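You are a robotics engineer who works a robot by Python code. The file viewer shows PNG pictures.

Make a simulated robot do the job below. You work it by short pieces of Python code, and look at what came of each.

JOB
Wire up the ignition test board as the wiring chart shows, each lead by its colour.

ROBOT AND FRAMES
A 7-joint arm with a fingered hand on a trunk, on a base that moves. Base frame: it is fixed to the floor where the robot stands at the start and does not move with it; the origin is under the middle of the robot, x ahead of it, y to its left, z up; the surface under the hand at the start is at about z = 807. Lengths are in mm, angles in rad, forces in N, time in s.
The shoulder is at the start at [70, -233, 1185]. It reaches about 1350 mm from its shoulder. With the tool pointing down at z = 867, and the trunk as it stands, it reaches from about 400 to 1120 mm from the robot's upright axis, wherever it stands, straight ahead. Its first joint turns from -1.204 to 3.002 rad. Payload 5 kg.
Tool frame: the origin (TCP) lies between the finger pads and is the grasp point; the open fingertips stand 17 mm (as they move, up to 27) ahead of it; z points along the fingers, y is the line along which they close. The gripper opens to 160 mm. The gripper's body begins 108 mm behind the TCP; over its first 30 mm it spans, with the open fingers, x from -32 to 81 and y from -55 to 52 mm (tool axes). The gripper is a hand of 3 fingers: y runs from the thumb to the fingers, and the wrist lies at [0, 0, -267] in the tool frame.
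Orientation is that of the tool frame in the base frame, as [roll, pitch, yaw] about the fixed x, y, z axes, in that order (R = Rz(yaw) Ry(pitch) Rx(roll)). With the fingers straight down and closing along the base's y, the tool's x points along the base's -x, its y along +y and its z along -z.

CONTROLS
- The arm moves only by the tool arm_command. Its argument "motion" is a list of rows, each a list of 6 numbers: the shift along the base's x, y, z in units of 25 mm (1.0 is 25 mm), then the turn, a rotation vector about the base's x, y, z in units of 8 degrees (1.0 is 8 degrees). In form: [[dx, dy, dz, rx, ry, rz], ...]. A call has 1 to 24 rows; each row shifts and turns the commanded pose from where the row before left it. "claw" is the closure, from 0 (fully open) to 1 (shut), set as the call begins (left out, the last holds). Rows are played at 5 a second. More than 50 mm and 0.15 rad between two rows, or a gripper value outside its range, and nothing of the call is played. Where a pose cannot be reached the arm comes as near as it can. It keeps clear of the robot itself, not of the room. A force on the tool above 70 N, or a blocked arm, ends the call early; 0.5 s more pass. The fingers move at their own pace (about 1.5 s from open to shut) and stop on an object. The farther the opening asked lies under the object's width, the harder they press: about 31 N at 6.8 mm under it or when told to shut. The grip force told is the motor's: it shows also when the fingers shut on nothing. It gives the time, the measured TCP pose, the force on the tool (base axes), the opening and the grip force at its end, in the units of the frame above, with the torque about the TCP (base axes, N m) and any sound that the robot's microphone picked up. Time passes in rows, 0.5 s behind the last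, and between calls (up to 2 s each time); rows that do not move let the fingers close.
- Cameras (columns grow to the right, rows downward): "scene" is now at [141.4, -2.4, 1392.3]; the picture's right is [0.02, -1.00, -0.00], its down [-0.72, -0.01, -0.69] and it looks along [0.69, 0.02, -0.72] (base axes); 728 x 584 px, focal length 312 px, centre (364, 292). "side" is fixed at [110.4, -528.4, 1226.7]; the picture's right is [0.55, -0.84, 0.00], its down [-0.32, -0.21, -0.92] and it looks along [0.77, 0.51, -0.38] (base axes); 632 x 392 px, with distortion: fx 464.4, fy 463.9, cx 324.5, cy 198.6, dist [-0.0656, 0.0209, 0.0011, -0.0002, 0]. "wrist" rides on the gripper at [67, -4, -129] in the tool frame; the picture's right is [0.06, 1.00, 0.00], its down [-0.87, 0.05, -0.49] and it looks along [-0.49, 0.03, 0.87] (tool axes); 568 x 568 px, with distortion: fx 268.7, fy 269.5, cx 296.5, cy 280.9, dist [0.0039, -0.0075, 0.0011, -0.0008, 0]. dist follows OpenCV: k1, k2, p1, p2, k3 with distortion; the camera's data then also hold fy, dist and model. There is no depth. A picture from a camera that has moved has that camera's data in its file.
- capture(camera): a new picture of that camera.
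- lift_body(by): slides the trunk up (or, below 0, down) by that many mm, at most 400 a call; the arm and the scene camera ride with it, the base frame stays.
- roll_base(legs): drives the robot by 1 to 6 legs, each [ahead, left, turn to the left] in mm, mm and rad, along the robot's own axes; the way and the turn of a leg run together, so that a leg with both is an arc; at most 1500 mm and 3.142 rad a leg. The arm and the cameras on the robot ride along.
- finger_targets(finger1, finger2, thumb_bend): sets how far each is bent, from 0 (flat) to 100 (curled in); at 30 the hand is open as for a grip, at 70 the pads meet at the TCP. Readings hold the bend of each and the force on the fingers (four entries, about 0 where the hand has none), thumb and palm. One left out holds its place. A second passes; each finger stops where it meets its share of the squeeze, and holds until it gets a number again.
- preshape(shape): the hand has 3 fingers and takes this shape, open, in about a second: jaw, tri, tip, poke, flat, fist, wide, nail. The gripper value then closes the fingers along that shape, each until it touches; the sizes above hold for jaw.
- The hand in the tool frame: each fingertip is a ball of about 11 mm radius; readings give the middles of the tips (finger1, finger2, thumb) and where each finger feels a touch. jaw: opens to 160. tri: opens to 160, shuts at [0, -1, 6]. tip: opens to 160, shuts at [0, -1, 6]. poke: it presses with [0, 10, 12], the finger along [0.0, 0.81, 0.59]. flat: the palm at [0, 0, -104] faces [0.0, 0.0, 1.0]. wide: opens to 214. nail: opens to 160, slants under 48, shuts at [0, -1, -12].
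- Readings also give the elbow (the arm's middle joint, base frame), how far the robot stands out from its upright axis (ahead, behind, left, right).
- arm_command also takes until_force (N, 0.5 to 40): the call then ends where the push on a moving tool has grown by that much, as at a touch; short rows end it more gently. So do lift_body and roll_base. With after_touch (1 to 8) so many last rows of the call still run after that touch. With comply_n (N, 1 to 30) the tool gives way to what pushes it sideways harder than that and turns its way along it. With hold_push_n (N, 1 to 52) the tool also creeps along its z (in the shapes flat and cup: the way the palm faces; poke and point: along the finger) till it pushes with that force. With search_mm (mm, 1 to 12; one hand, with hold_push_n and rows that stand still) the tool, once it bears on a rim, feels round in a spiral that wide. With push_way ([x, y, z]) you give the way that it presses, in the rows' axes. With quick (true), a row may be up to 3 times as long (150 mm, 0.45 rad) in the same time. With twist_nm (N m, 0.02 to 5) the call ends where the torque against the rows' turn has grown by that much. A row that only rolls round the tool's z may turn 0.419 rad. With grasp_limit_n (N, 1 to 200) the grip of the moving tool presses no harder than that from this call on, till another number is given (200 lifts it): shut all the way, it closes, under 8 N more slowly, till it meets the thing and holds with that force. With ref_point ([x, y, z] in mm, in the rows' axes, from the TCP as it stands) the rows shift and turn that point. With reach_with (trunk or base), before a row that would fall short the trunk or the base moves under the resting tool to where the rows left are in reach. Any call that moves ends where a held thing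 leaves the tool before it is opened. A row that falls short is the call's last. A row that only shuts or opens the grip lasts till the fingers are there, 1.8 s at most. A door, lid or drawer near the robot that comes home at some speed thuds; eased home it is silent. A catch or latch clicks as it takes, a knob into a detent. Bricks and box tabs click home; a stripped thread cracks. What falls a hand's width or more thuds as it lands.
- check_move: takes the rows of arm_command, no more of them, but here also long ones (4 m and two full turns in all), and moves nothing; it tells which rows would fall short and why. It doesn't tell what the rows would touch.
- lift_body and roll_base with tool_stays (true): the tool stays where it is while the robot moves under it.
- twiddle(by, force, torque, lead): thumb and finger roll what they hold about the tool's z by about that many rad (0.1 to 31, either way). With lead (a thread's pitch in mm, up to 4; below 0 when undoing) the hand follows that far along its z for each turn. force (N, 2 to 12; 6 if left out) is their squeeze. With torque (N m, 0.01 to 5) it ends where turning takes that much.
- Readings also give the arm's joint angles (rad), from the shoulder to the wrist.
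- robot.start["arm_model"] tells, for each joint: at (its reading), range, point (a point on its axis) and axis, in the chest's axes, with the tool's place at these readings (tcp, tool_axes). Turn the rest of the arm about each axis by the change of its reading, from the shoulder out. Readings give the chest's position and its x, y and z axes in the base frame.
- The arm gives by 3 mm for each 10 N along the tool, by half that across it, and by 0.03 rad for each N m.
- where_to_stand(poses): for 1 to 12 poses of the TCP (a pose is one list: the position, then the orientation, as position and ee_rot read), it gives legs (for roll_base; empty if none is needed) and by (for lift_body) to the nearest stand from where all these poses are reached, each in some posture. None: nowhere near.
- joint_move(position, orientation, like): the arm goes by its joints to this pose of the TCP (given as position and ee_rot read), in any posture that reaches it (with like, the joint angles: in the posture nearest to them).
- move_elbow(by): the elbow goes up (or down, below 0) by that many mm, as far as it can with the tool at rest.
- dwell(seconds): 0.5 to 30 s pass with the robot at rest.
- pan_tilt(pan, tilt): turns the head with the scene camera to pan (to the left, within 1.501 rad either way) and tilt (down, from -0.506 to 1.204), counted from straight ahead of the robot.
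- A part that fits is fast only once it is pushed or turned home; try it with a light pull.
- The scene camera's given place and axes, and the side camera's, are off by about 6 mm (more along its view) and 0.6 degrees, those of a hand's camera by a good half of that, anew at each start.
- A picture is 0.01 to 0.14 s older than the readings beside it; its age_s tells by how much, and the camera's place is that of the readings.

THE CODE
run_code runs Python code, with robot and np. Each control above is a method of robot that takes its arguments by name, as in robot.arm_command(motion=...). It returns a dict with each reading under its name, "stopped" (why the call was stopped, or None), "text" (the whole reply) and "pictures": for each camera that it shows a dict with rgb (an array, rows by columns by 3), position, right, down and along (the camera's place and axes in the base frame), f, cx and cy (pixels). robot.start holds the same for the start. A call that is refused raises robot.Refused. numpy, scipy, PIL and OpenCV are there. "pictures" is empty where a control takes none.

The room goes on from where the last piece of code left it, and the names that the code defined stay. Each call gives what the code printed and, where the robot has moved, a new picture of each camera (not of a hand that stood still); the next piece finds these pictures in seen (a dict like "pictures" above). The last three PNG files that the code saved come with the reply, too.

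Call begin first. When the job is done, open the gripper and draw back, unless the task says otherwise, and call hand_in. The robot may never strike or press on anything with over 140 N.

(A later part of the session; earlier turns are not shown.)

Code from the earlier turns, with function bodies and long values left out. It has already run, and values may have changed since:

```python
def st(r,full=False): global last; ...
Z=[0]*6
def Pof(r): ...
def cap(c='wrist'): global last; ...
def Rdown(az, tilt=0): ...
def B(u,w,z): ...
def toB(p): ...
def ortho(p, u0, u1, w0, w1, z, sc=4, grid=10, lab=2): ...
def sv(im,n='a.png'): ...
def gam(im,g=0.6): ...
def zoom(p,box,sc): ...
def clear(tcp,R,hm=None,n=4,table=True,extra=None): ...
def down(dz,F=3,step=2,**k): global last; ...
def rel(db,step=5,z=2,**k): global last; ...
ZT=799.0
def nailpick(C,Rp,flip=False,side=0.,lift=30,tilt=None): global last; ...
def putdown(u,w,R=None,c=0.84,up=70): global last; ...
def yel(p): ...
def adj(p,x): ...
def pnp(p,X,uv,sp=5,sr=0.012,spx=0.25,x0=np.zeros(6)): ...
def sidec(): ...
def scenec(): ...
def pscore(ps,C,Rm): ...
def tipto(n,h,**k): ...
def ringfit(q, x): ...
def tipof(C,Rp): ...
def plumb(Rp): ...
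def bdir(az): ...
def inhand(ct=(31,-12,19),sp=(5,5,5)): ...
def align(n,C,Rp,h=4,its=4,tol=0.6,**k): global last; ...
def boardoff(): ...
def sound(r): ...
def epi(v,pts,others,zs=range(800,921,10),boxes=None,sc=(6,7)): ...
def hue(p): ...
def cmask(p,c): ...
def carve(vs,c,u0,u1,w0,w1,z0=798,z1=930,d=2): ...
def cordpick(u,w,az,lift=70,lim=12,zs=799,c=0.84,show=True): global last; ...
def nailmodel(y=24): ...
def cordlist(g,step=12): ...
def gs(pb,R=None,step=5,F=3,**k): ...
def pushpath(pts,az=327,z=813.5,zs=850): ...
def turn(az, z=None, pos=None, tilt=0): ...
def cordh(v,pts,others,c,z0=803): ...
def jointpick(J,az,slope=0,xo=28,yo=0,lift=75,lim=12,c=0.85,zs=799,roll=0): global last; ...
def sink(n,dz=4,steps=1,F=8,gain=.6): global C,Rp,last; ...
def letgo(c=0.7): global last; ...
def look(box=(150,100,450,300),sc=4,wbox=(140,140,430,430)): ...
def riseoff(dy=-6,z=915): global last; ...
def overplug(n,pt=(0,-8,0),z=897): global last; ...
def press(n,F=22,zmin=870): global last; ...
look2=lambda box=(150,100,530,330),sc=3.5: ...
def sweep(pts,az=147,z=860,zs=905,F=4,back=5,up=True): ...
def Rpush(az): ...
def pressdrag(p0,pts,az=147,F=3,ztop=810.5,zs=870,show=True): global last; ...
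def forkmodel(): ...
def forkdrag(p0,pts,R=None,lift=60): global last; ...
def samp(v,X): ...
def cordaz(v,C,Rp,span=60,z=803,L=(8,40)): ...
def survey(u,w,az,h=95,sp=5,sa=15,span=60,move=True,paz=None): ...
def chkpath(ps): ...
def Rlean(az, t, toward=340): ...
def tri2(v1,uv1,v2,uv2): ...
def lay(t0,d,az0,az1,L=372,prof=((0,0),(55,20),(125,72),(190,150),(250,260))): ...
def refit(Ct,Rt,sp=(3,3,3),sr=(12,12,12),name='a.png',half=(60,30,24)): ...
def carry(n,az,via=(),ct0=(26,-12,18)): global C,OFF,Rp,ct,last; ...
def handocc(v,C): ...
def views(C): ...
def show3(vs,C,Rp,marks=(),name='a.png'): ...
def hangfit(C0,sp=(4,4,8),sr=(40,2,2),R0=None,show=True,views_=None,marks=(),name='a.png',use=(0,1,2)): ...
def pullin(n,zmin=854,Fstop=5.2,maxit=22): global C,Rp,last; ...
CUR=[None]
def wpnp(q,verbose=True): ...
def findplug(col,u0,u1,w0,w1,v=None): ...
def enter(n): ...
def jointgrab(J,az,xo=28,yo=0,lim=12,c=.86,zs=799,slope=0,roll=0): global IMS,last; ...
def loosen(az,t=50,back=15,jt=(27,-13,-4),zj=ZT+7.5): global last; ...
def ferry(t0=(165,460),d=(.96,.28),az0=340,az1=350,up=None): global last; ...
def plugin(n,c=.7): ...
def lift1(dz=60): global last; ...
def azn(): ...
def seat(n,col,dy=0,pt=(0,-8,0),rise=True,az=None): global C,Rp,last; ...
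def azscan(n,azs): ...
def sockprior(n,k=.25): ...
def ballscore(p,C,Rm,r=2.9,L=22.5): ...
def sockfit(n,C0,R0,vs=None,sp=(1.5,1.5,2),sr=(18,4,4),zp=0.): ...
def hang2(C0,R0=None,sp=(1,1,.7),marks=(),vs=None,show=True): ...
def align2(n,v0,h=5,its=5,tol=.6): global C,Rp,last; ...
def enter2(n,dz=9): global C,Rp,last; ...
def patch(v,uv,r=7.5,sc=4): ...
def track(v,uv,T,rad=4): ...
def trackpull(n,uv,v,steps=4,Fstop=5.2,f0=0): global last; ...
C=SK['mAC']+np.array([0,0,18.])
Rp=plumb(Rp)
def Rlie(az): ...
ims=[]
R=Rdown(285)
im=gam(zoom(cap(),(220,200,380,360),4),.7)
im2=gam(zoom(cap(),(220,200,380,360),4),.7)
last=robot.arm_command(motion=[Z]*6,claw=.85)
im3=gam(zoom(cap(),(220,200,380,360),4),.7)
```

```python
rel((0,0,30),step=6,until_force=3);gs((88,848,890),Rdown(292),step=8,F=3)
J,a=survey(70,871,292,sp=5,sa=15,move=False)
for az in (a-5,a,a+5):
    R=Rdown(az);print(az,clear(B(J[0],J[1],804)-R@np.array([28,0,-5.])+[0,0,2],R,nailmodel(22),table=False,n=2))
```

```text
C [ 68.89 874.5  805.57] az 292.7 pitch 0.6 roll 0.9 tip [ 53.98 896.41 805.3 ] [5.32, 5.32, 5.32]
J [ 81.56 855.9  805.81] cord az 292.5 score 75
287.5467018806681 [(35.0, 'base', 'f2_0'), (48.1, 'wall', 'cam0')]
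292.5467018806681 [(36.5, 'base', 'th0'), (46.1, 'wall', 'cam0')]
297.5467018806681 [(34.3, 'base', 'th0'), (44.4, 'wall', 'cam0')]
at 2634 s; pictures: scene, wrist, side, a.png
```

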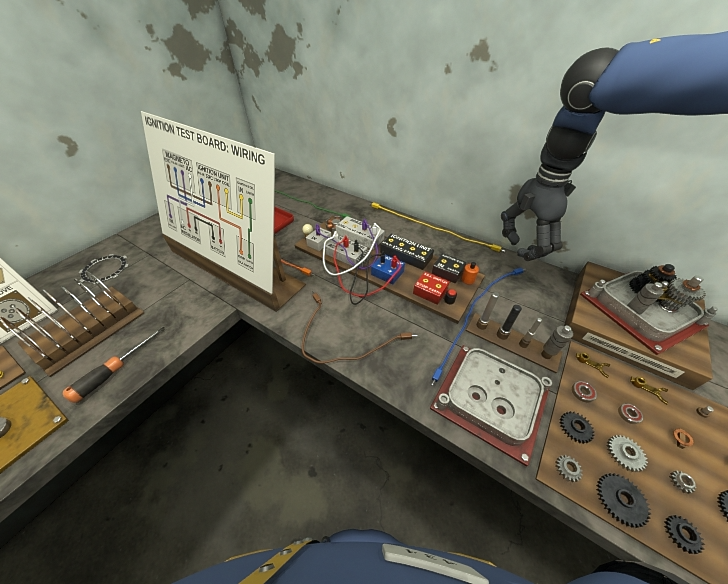

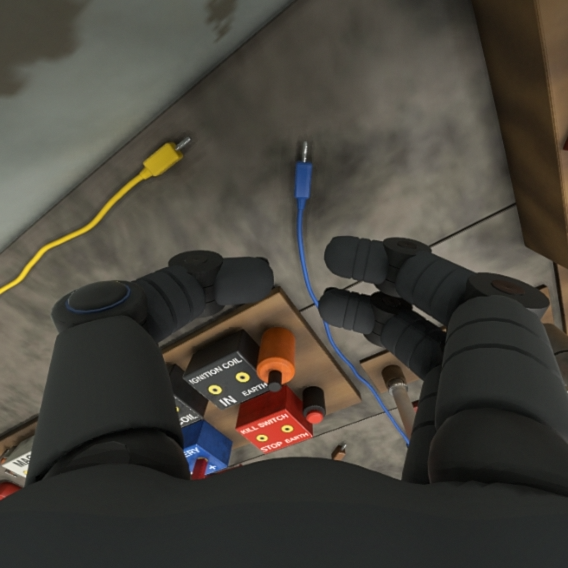

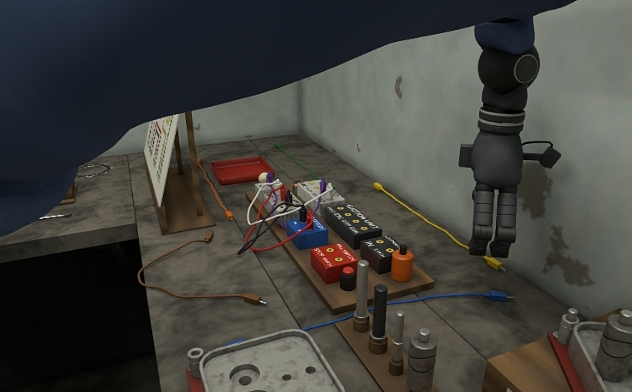

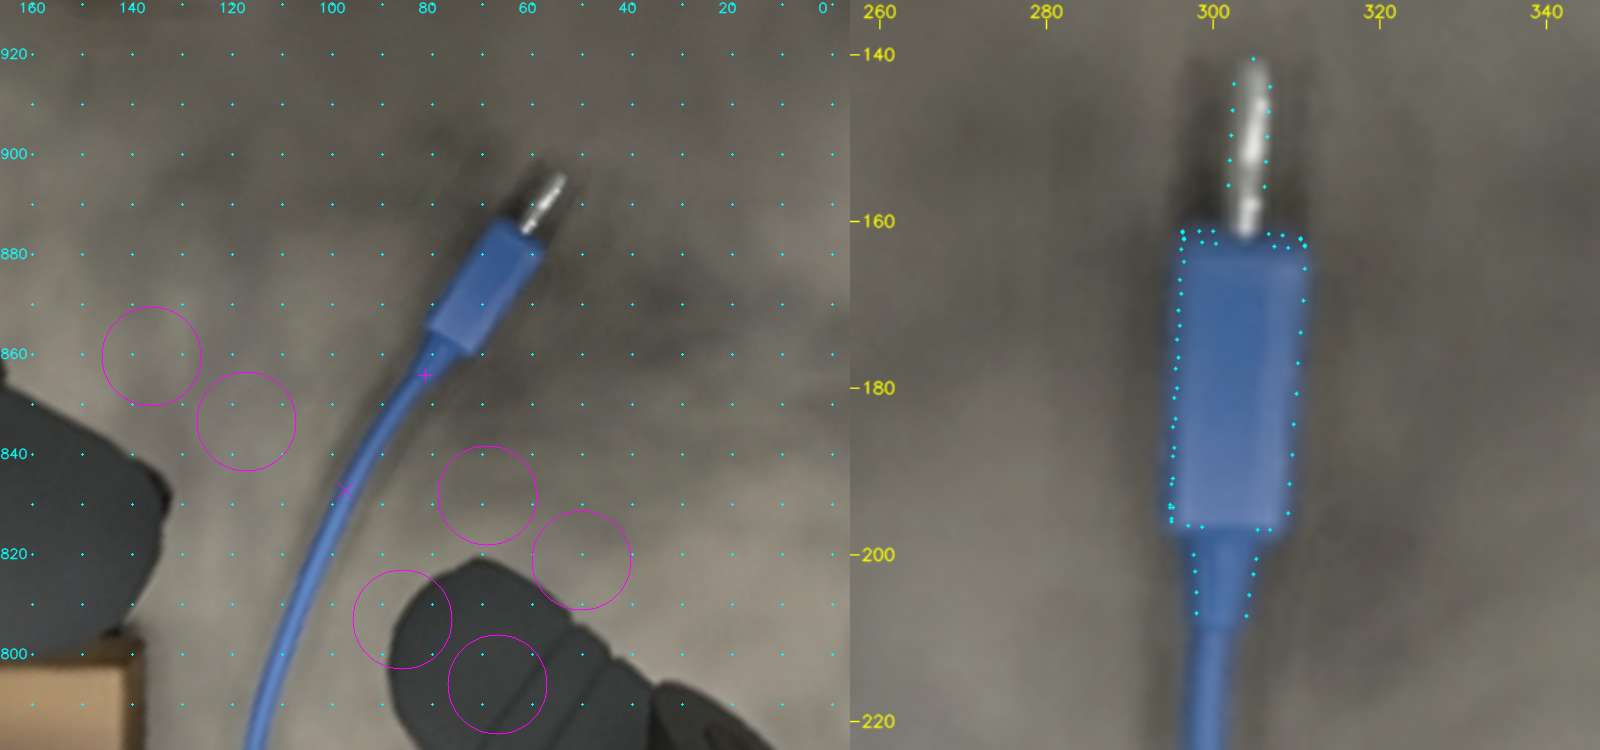

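```python
z=jointgrab(J,293,yo=0,c=.86);print(z);st(last)
jt=np.array([27,-13,-4.])
for az in (385,395,400,405):
  for T in ((105,850),(100,865)):
    R0=Rdown(az);Jw=B(*T,799)+R0@jt;Jw[2]=ZT+7.5;ps=[((*T,830),Rdown(340)),((*T,803),R0)]
    for k in range(1,6):
        R=Rdown(az,10*k);ps.append((toB(Jw-R0[:,0]*15*k/5-R@jt),R))
    print(az,T,clear(B(*ps[-1][0]),ps[-1][1],nailmodel(7),n=3),clear(B(*ps[1][0]),ps[1][1],nailmodel(7),n=2,table=False));chkpath(ps)
```

```text
[(36.3, 'base', 'th0'), (45.9, 'wall', 'cam0'), (67.2, 'coil', 'f2_0')]
t 2643.4 pos [750.4, -371.9, 798.7] rot [3.141, 0.004, -1.174] F [-1.1, -0.4, 1.1] T [-0.04, 0.02, 0.01] w 22.2 gf 0.0 stop stopped in row 17: the force on the tool changed by as much as was asked; the commanded pose now lies on the row's line, as far along as the tool got
[1.2, 0.1, 0.0, 0.0, 2.9, 0.0] [[14.4, 5.3, -11.9], [-14.7, 4.8, -12.2], [0.5, -11.9, -13.0]]
798.7
t 2646.2 pos [752.3, -371.8, 798.2] rot [-3.141, 0.004, -1.174] F [0.6, -0.8, 5.1] T [0.0, -0.04, 0.01] w 0.2 gf 11.7 stop None
385 (105, 850) [(-47.0, 'wall', 'wrist1'), (10.5, 'table', 'f1_0'), (12.4, 'base', 'th0')] [(3.3, 'base', 'th1'), (19.9, 'coil', 'th1')]
[2, 4, 5, 6, 7, 8, 9] would fall short: row 8, 9 (row 8: joint 3, 5, 7 at its end (1 is at the shoulder); short by 3.0 mm and 0.122 rad; another posture of the arm reaches the last pose; with reach_with the robot looks for a place from which the rows are in reach)

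385 (100, 865) [(-62.0, 'wall', 'wrist1'), (10.5, 'table', 'f1_0'), (24.9, 'base', 'th1')] [(16.0, 'base', 'th1'), (32.1, 'wall', 'f1_1')]
[2, 4, 5, 6, 7, 8, 9] would fall short: row 8, 9 (row 8: joint 3, 5, 7 at its end (1 is at the shoulder); short by 4.0 mm and 0.14 rad; another posture of the arm reaches the last pose; with reach_with the robot looks for a place from which the rows are in reach)

395 (105, 850) [(-16.6, 'wall', 'wrist1'), (10.5, 'table', 'f1_0'), (12.4, 'base', 'th1')] [(6.4, 'base', 'th1'), (22.5, 'coil', 'th1')]
[2, 4, 5, 6, 7, 8, 9] would fall short: row 8, 9 (row 8: joint 3, 7 at its end (1 is at the shoulder); short by 5.0 mm and 0.157 rad; another posture of the arm reaches the last pose; with reach_with the robot looks for a place from which the rows are in reach)

395 (100, 865) [(-31.6, 'wall', 'wrist1'), (10.5, 'table', 'f1_0'), (22.6, 'base', 'th1')] [(17.3, 'base', 'th1'), (30.3, 'wall', 'f1_1')]
[2, 4, 5, 6, 7, 8, 9] would fall short: row 8, 9 (row 8: joint 3, 7 at its end (1 is at the shoulder); short by 6.0 mm and 0.209 rad; another posture of the arm reaches the last pose; with reach_with the robot looks for a place from which the rows are in reach)

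400 (105, 850) [(-0.4, 'wall', 'wrist1'), (10.5, 'table', 'f1_0'), (13.1, 'base', 'th1')] [(9.0, 'base', 'th1'), (25.0, 'coil', 'th1')]
[2, 5, 6, 7, 8, 9, 10] would fall short: row 9, 10 (row 9: joint 3, 7 at its end (1 is at the shoulder); short by 6.0 mm and 0.209 rad; another posture of the arm reaches the last pose; with reach_with the robot looks for a place from which the rows are in reach)

400 (100, 865) [(-15.5, 'wall', 'wrist1'), (10.5, 'table', 'f1_0'), (21.8, 'base', 'th1')] [(19.2, 'base', 'th1'), (30.0, 'wall', 'f1_1')]
[2, 5, 6, 7, 8, 9, 10] would fall short: row 8, 9, 10 (row 8: joint 3, 7 at its end (1 is at the shoulder); short by 4.0 mm and 0.105 rad; another posture of the arm reaches the last pose; with reach_with the robot looks for a place from which the rows are in reach)

405 (105, 850) [(10.5, 'table', 'f1_0'), (13.1, 'coil', 'th1'), (14.1, 'base', 'th1')] [(12.0, 'base', 'th1'), (28.3, 'coil', 'th1')]
[2, 5, 6, 7, 8, 9, 10] would fall short: row 8, 9, 10 (row 8: joint 3, 7 at its end (1 is at the shoulder); short by 5.0 mm and 0.14 rad; another posture of the arm reaches the last pose; with reach_with the robot looks for a place from which the rows are in reach)

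405 (100, 865) [(1.1, 'wall', 'wrist1'), (10.5, 'table', 'f1_0'), (21.6, 'base', 'th1')] [(21.6, 'base', 'th1'), (30.2, 'wall', 'f1_1')]
[2, 5, 6, 7, 8, 9, 10] would fall short: row 7, 8, 9, 10 (row 7: joint 3, 7 at its end (1 is at the shoulder); short by 3.0 mm and 0.052 rad; another posture of the arm reaches the last pose; with reach_with the robot looks for a place from which the rows are in reach)
at 2646 s; pictures: scene, wrist, side, b.png
```

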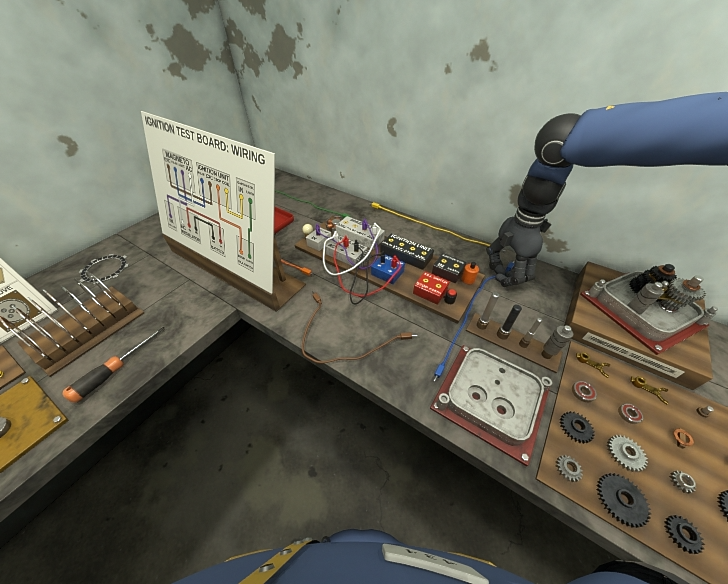

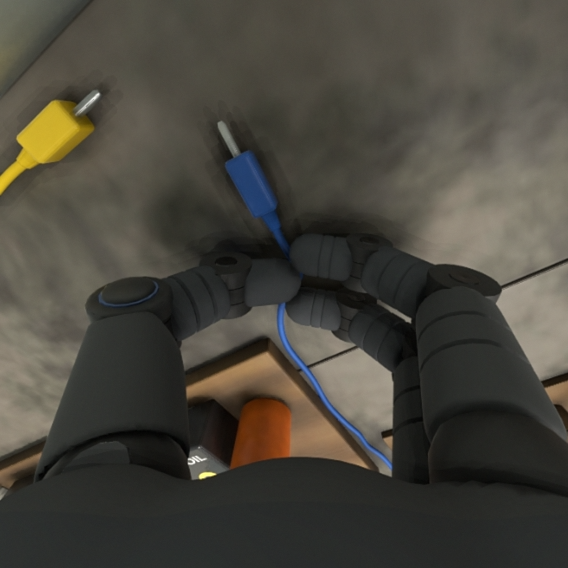

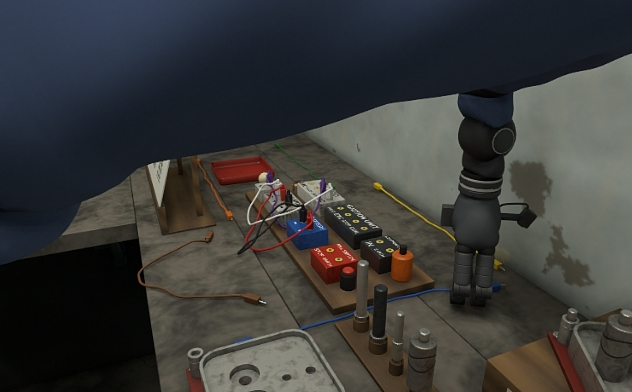

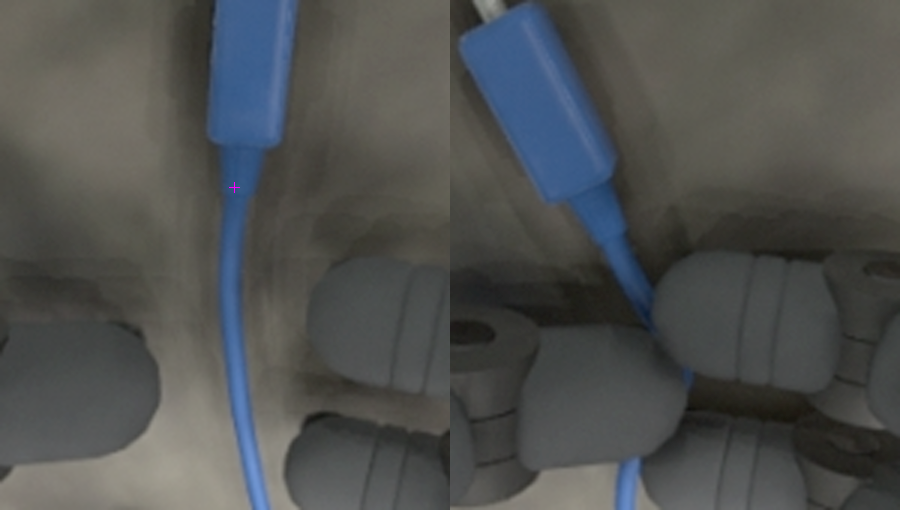

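```python
rel((0,0,8),step=4);rel((3,-5,40),step=5,until_force=3);last=robot.arm_command(motion=[Z]*4,claw=1.0,grasp_limit_n=20);st(last)
psA=[((125,780,960),Rdown(300)),((135,690,1120),Rdown(305)),((140,640,1230),Rlean(305,5,20)),((200,660,1285),Rlean(290,8,20)),((275,720,1290),Rlean(265,12,20)),((340,830,1290),Rdown(237,18)),((520,850,1260),Rdown(237,22)),((535,868,1195),Rdown(237,17))]
print(chkpath(psA))
for p,R in psA[-3:]: print(clear(B(*p),R,nailmodel(7),n=2))
```

```text
t 2650.4 pos [750.0, -365.3, 844.1] rot [3.141, 0.004, -1.174] F [-0.8, -0.4, 0.5] T [-0.05, -0.01, 0.05] w 0.2 gf 19.6 stop None
[1, 3, 4, 5, 6, 8, 10, 11] every row is in reach

True
[(56.9, 'wall', 'th1'), (349.9, 'chart', 'f2_0')]
[(36.9, 'wall', 'th1'), (304.7, 'chart', 'f1_1')]
[(18.9, 'wall', 'th1'), (297.2, 'chart', 'f1_1')]
at 2650 s; pictures: scene, wrist, side
```

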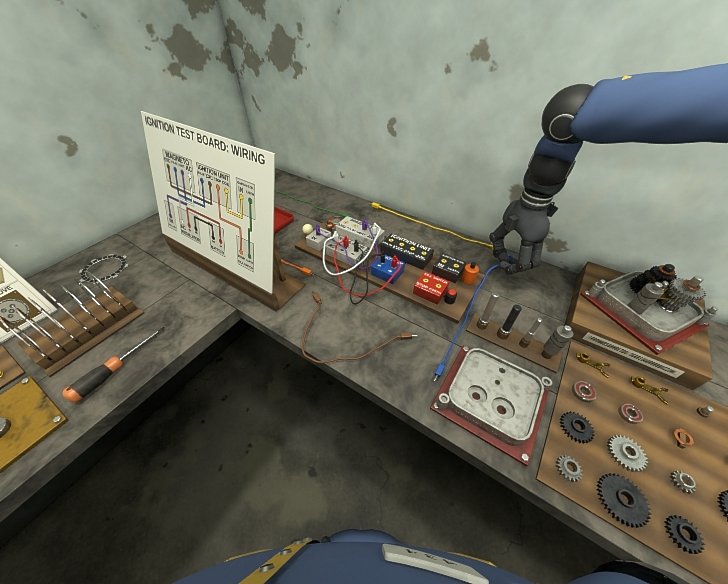

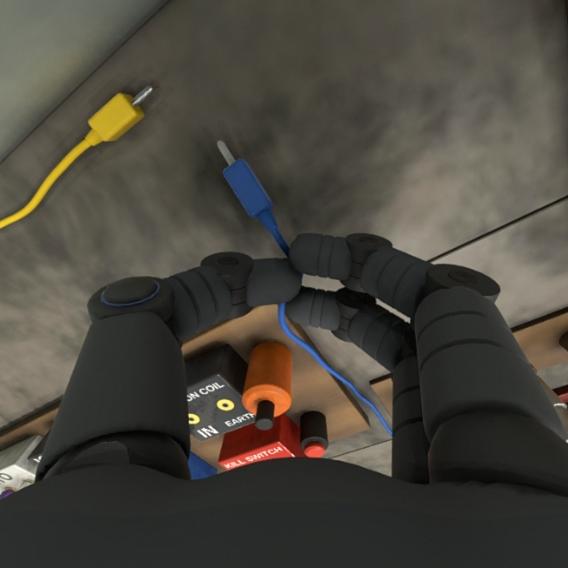

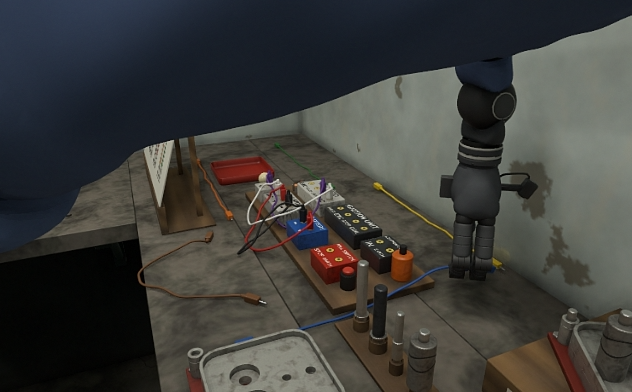

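```python
def runps(ps,F=3,step=5):
    if not chkpath(ps): return False
    for pb,R in ps:
        if not gs(pb,R,step=step,F=F): return False
    return True
psA=[((122,775,965),Rdown(300)),((135,665,1095),Rdown(305)),((150,590,1200),Rlean(305,3,20)),((170,600,1275),Rlean(300,6,20)),((275,720,1290),Rlean(265,12,20)),((340,830,1290),Rdown(237,18)),((520,850,1260),Rdown(237,22)),((530,866,1200),Rdown(237,17))]
ok=runps(psA[:4]);last=robot.dwell(seconds=1.5);im0=zoom(cap('scene'),(330,60,600,420),2)
ok=ok and runps(psA[4:]);last=robot.dwell(seconds=2);print(ok);st(last)
sv(im0,'a.png');sv(zoom(cap('side'),(250,0,530,290),3),'b.png')
```

```text
[2, 4, 5, 6] every row is in reach

[2, 4, 6, 7] every row is in reach

True
t 2706.5 pos [1014.9, -27.7, 1199.8] rot [-3.137, 0.298, -2.143] F [-0.6, -0.3, -0.7] T [0.01, 0.0, 0.01] w 0.2 gf 20.3 stop None
at 2707 s; pictures: scene, wrist, side, a.png, b.png
```

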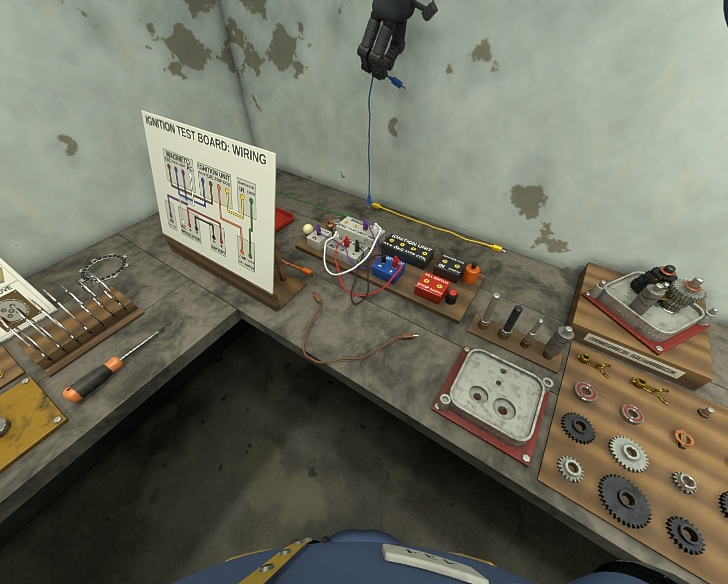

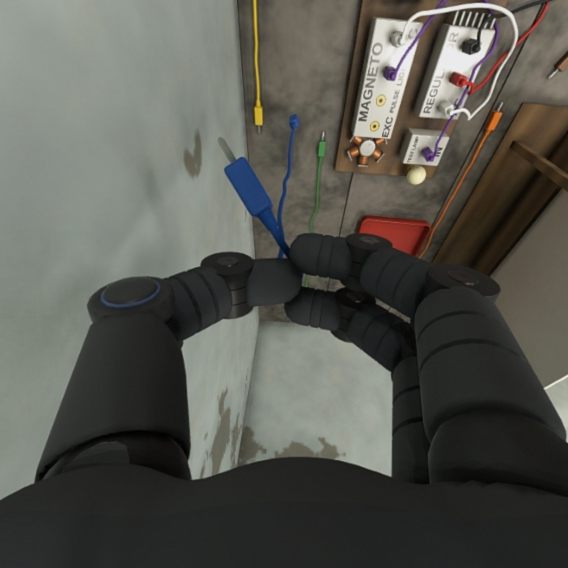

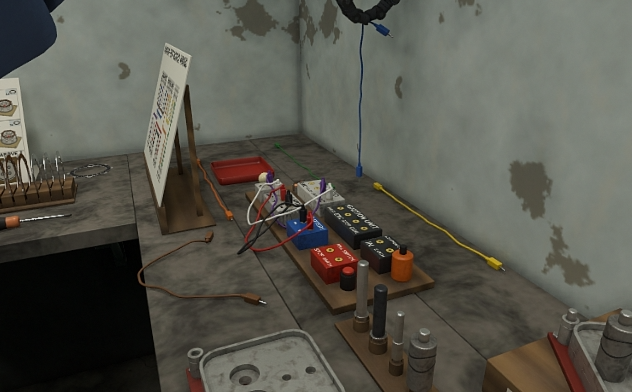

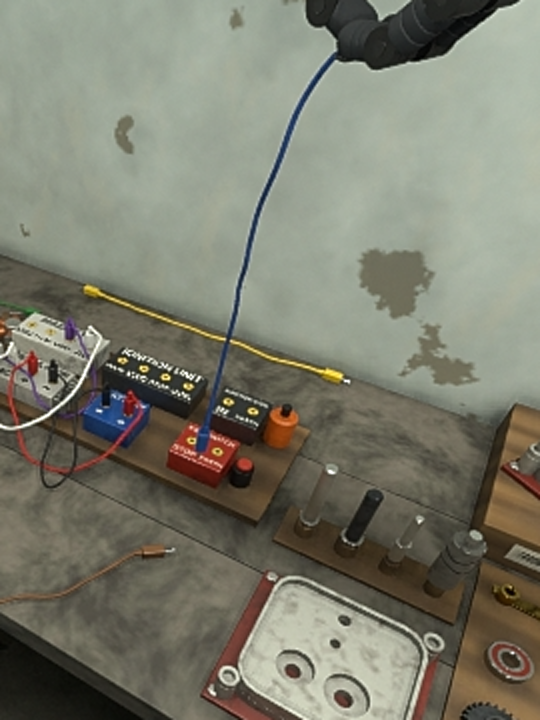

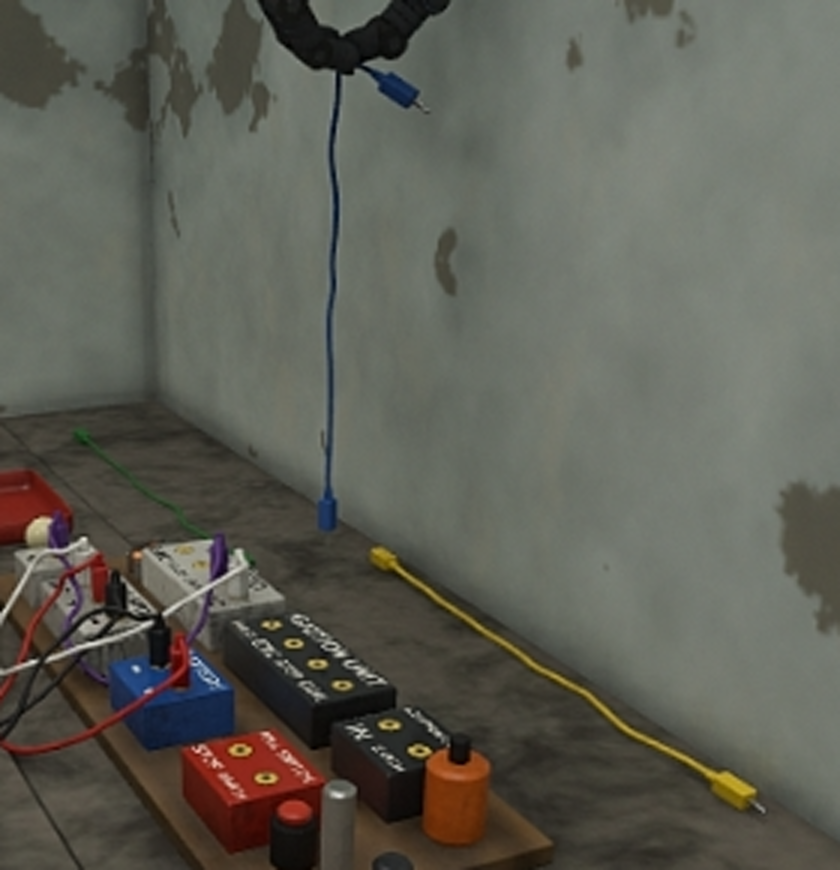

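```python
psB=[((528,866,1171),Rdown(237,15)),((478,866,1151),Rdown(237,12)),((410,867,1099),Rdown(237,8)),((345,868,1021),Rdown(237,4)),((290,869,911),Rdown(237)),((252,870,825),Rdown(237))]
ok=runps(psB);print(ok)
if ok:
    gs((252,872,803),Rdown(237),step=3,F=3);IMS=[gam(zoom(cap(),(222,150,372,320),3),.7)]
    loosen(237,back=10)
st(last)
```

```text
[1, 2, 3, 4, 5, 6] every row is in reach

True
[(10.5, 'table', 'f1_0'), (14.0, 'wall', 'th1'), (19.0, 'base', 'f1_1')]
[1, 2, 3, 4, 5] every row is in reach

t 2743.9 pos [871.8, -261.7, 822.9] rot [-3.141, 0.871, -2.144] F [0.8, 0.5, 0.4] T [0.03, -0.03, 0.01] w 0.2 gf 20.1 stop None
t 2752.9 pos [871.3, -262.1, 878.7] rot [3.139, -0.001, -2.147] F [-0.2, 0.4, -0.8] T [-0.02, -0.01, 0.02] w 0.2 gf 19.9 stop None
at 2753 s; pictures: scene, wrist, side, b.png
```

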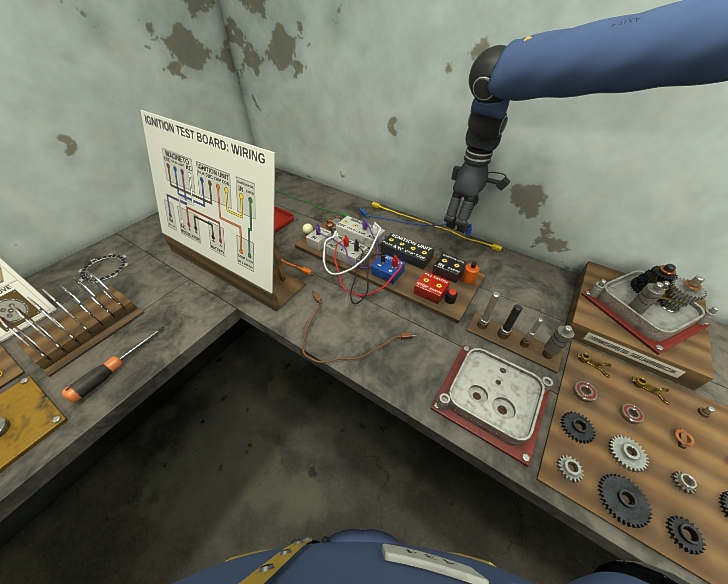

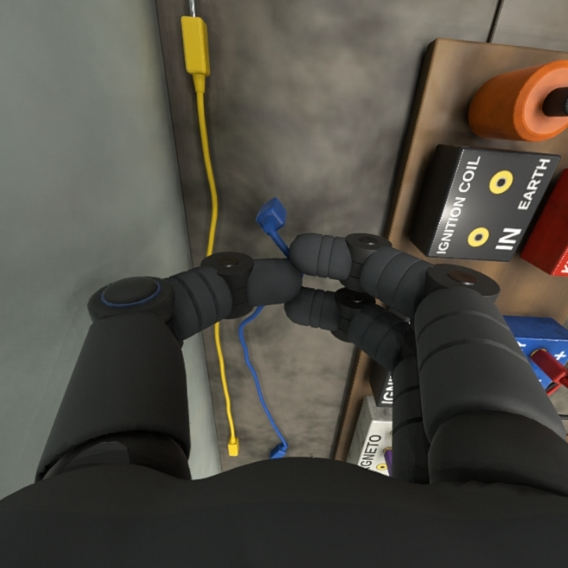

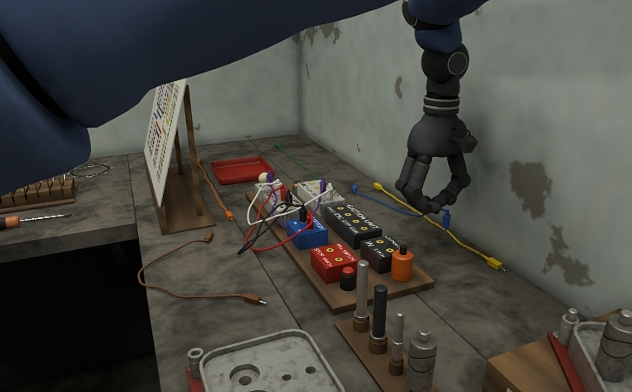

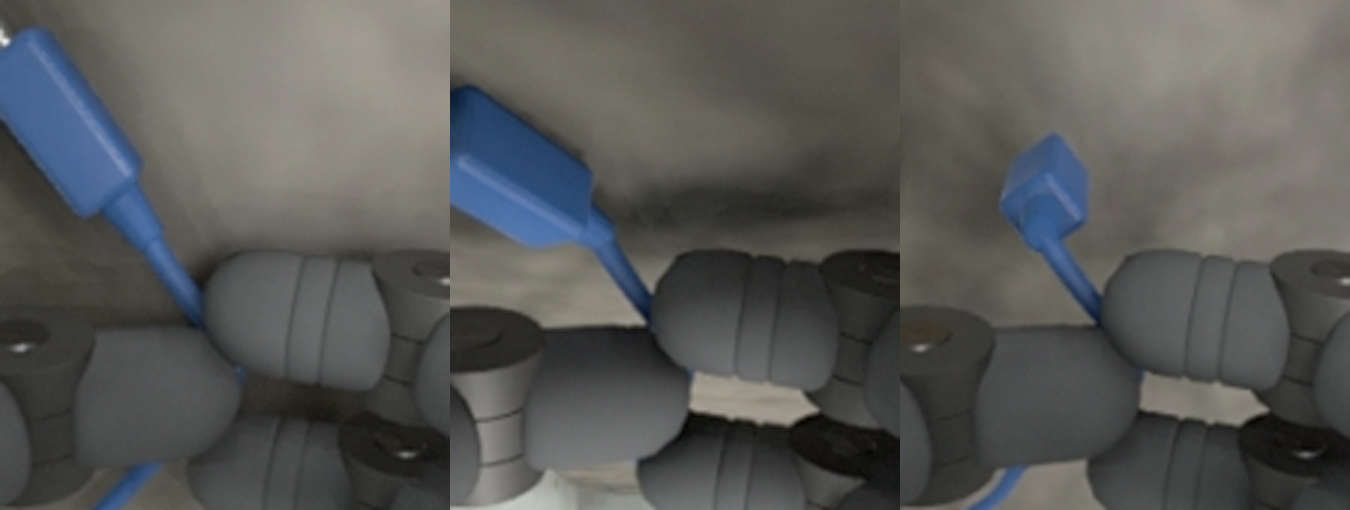

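```python
azscan('mP',[180,195,205,220,237,275])
def Rl2(az,t,toward=20): return Rlean(az,t,toward)
psC=[((300,868,1000),Rdown(237,3)),((350,865,1120),Rdown(237,10)),((340,858,1215),Rdown(230,16)),((225,850,1215),Rl2(200,14,10)),((205,852,1195),Rl2(195,12,10))]
psD=[((205,852,1171),Rl2(195,11,10)),((260,852,1151),Rl2(195,10,10)),((330,850,1099),Rl2(195,7,10)),((395,848,1021),Rl2(197,3,10)),((460,840,940),Rdown(200))]
print(chkpath(psC+psD))
for p,R in psC+psD: print(clear(B(*p),R,nailmodel(7),n=1),end='')
```

```text
180 [(16.0, 'plug_mL', 'th1'), (37.3, 'plug_mAC', 'th1')] [(17.5, 'plug_mL', 'th0')]
195 [(23.4, 'plug_mL', 'th0'), (36.1, 'plug_lIN', 'f1_1')] [(22.7, 'plug_lIN', 'f1_1')]
205 [(27.3, 'plug_mL', 'th0'), (34.1, 'plug_lIN', 'f1_1')] [(19.9, 'plug_lIN', 'f1_1')]
220 [(25.2, 'plug_rAC', 'f1_1'), (27.9, 'plug_mL', 'f1_0')] [(14.6, 'plug_rAC', 'f1_1')]
237 [(17.6, 'plug_rAC', 'f1_1'), (23.7, 'plug_mL', 'f1_0')] [(1.2, 'plug_rAC', 'f1_1')]
275 [(11.2, 'plug_rAC', 'f2_1'), (11.8, 'plug_mL', 'f1_0')] [(2.6, 'plug_r+', 'f2_1')]
[1, 3, 4, 6, 7, 8, 9, 10, 11, 12] every row is in reach

True
[(18.9, 'wall', 'th1')][(21.9, 'wall', 'th1')][(31.1, 'wall', 'th1')][(58.4, 'wall', 'th1')][(58.3, 'wall', 'th1')][(57.6, 'wall', 'th1')][(57.0, 'wall', 'th1')][(57.0, 'wall', 'th1')][(54.9, 'wall', 'th1')][(59.0, 'wall', 'th1')]
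at 2754 s; pictures: scene, wrist, side
```

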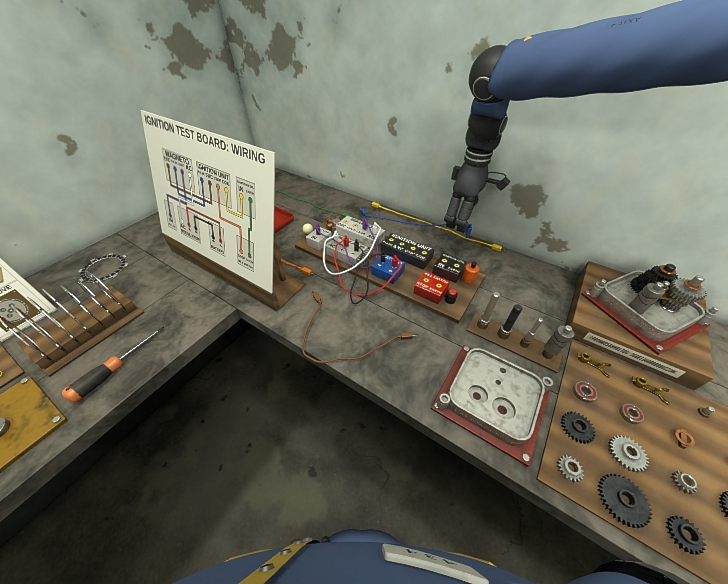

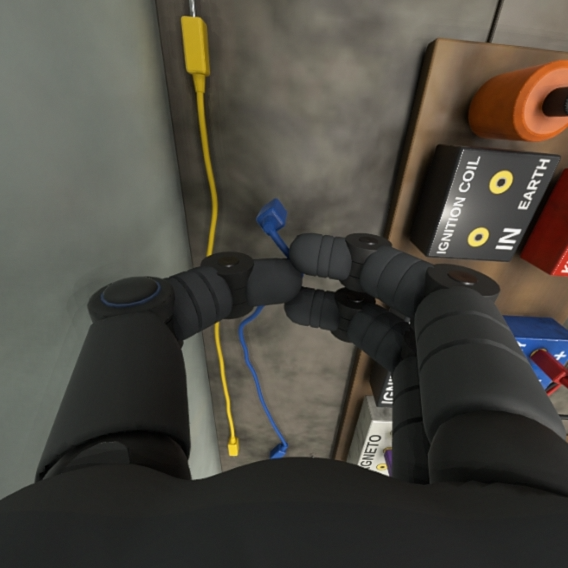

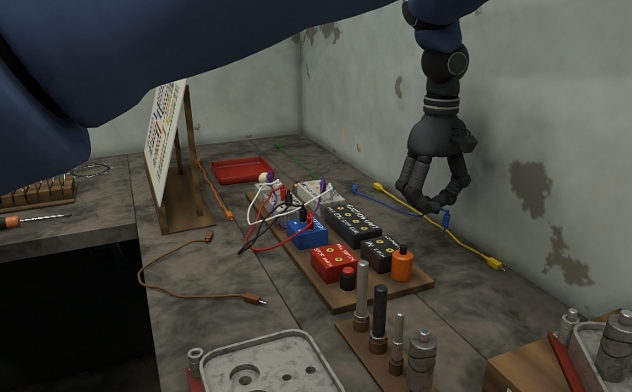

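```python
ok=runps(psC);last=robot.dwell(seconds=2.5);im0=zoom(cap('side'),(330,0,610,290),3)
ok=ok and runps(psD);last=robot.dwell(seconds=.5);print(ok);st(last)
sv(im0,'a.png');sv(ortho(scenec(),120,620,720,980,803,2.4),'b.png')
```

```text
[1, 3, 4, 6, 7] every row is in reach

[1, 2, 3, 4, 5] every row is in reach

True
t 2803.0 pos [957.1, -74.7, 938.8] rot [3.137, 0.001, -2.792] F [0.0, -0.1, -0.3] T [-0.02, -0.02, 0.03] w 0.2 gf 20.0 stop None
at 2804 s; pictures: scene, wrist, side, a.png, b.png
```

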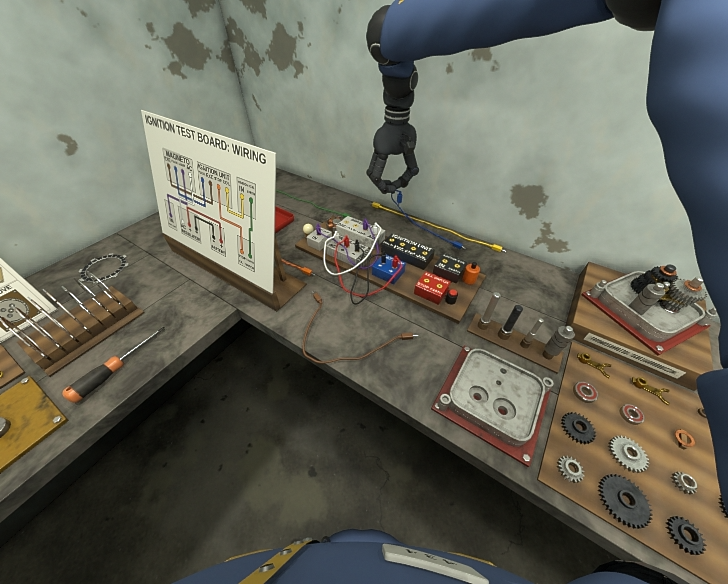

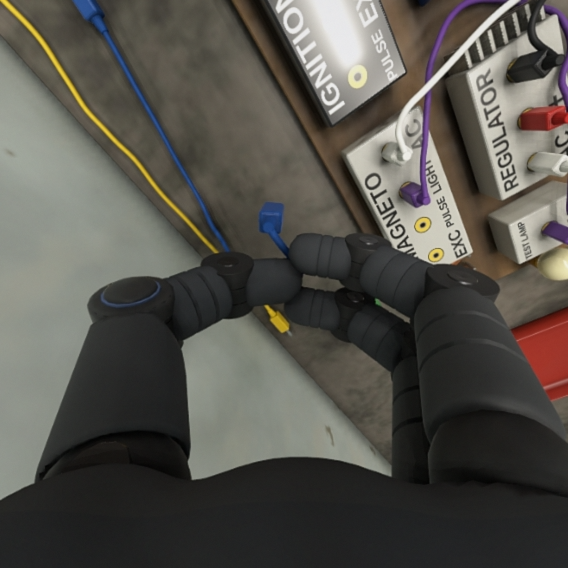

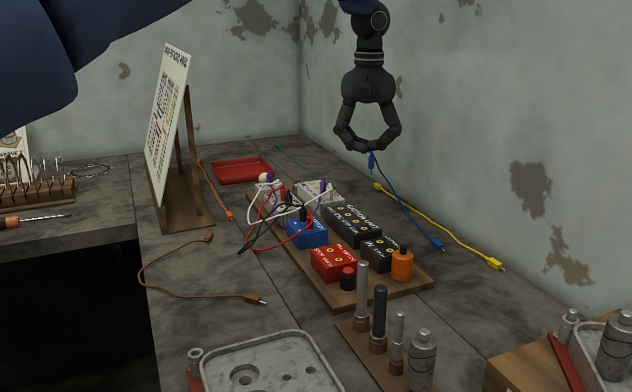

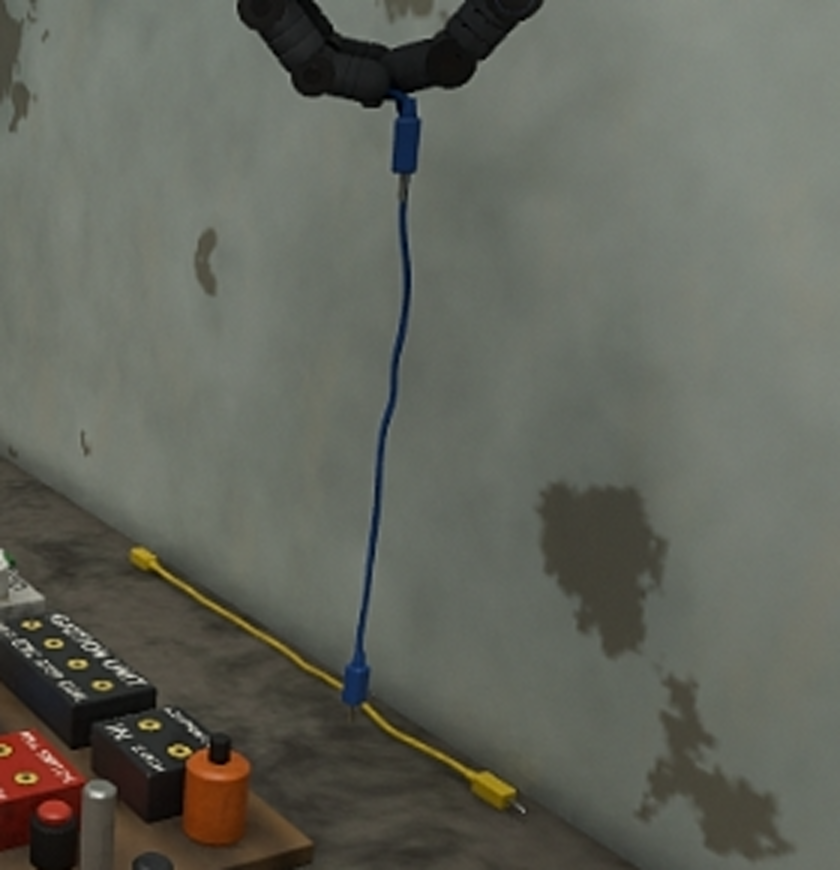

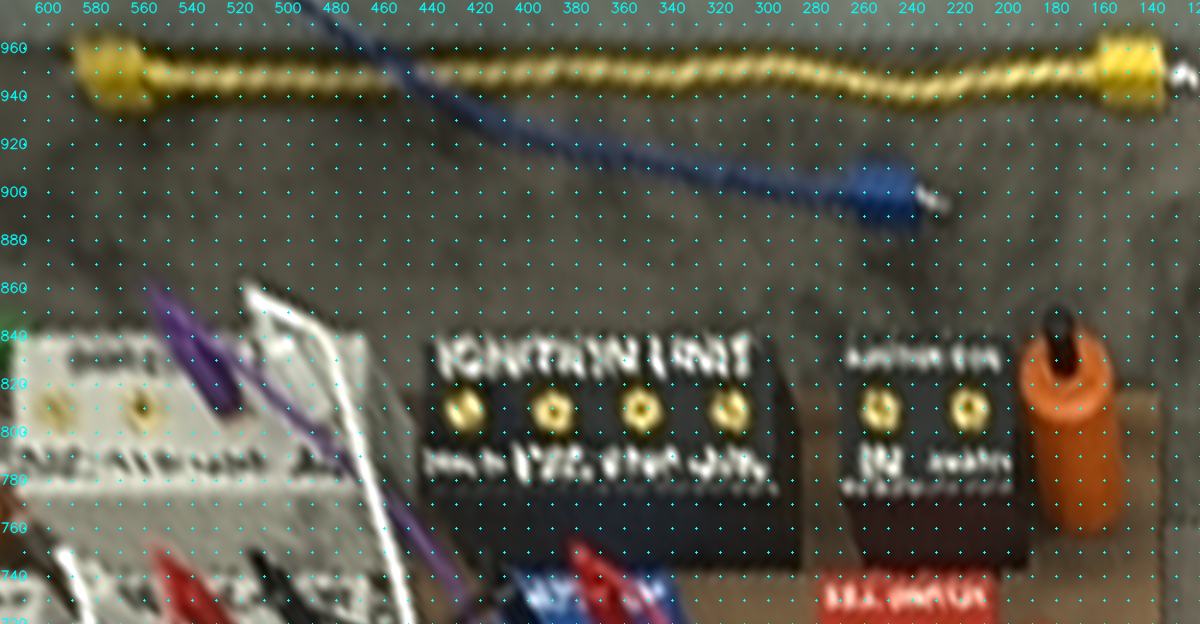

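```python
CUR[0]='mP'
ok=carry('mP',200,via=[((530,815,945),200)])
if ok: C,Rp=align('mP',C,Rp,h=5)
sv(ortho(scenec(),120,620,720,980,806,2.4),'b.png')
```

```text
C [429.3  841.61 925.21] axis [-0.02  0.   -1.  ] [5.02, 4.99] tool [ 24.7 -16.6  13.5]
in tool [ 24.71 -16.59  13.49]
[(8.2, 'mag', 'f2_0'), (19.1, 'rotor', 'f2_0'), (22.8, 'lampb', 'f1_0')] [(12.0, 'mag', 'th0'), (13.9, 'lampb', 'f1_0')]
no rings
C [518.84 755.25 889.84] axis [ 0.01  0.01 -1.  ] [2.99, 2.97] tool [ 26.8 -18.3  13.6]
in tool [ 26.77 -18.3   13.56]
no rings
C [524.25 756.01 880.03] axis [-0.03  0.01 -1.  ] [3.14, 3.13] tool [ 25.5 -17.8  12.2]
  err [1.93 0.19 5.66]
no rings
C [522.58 756.13 880.96] axis [-0.02 -0.   -1.  ] [3.18, 3.18] tool [ 25.7 -17.7  12.6]
  err [0.27 0.31 6.59]
at 2823 s; pictures: scene, wrist, side, a.png, b.png
```

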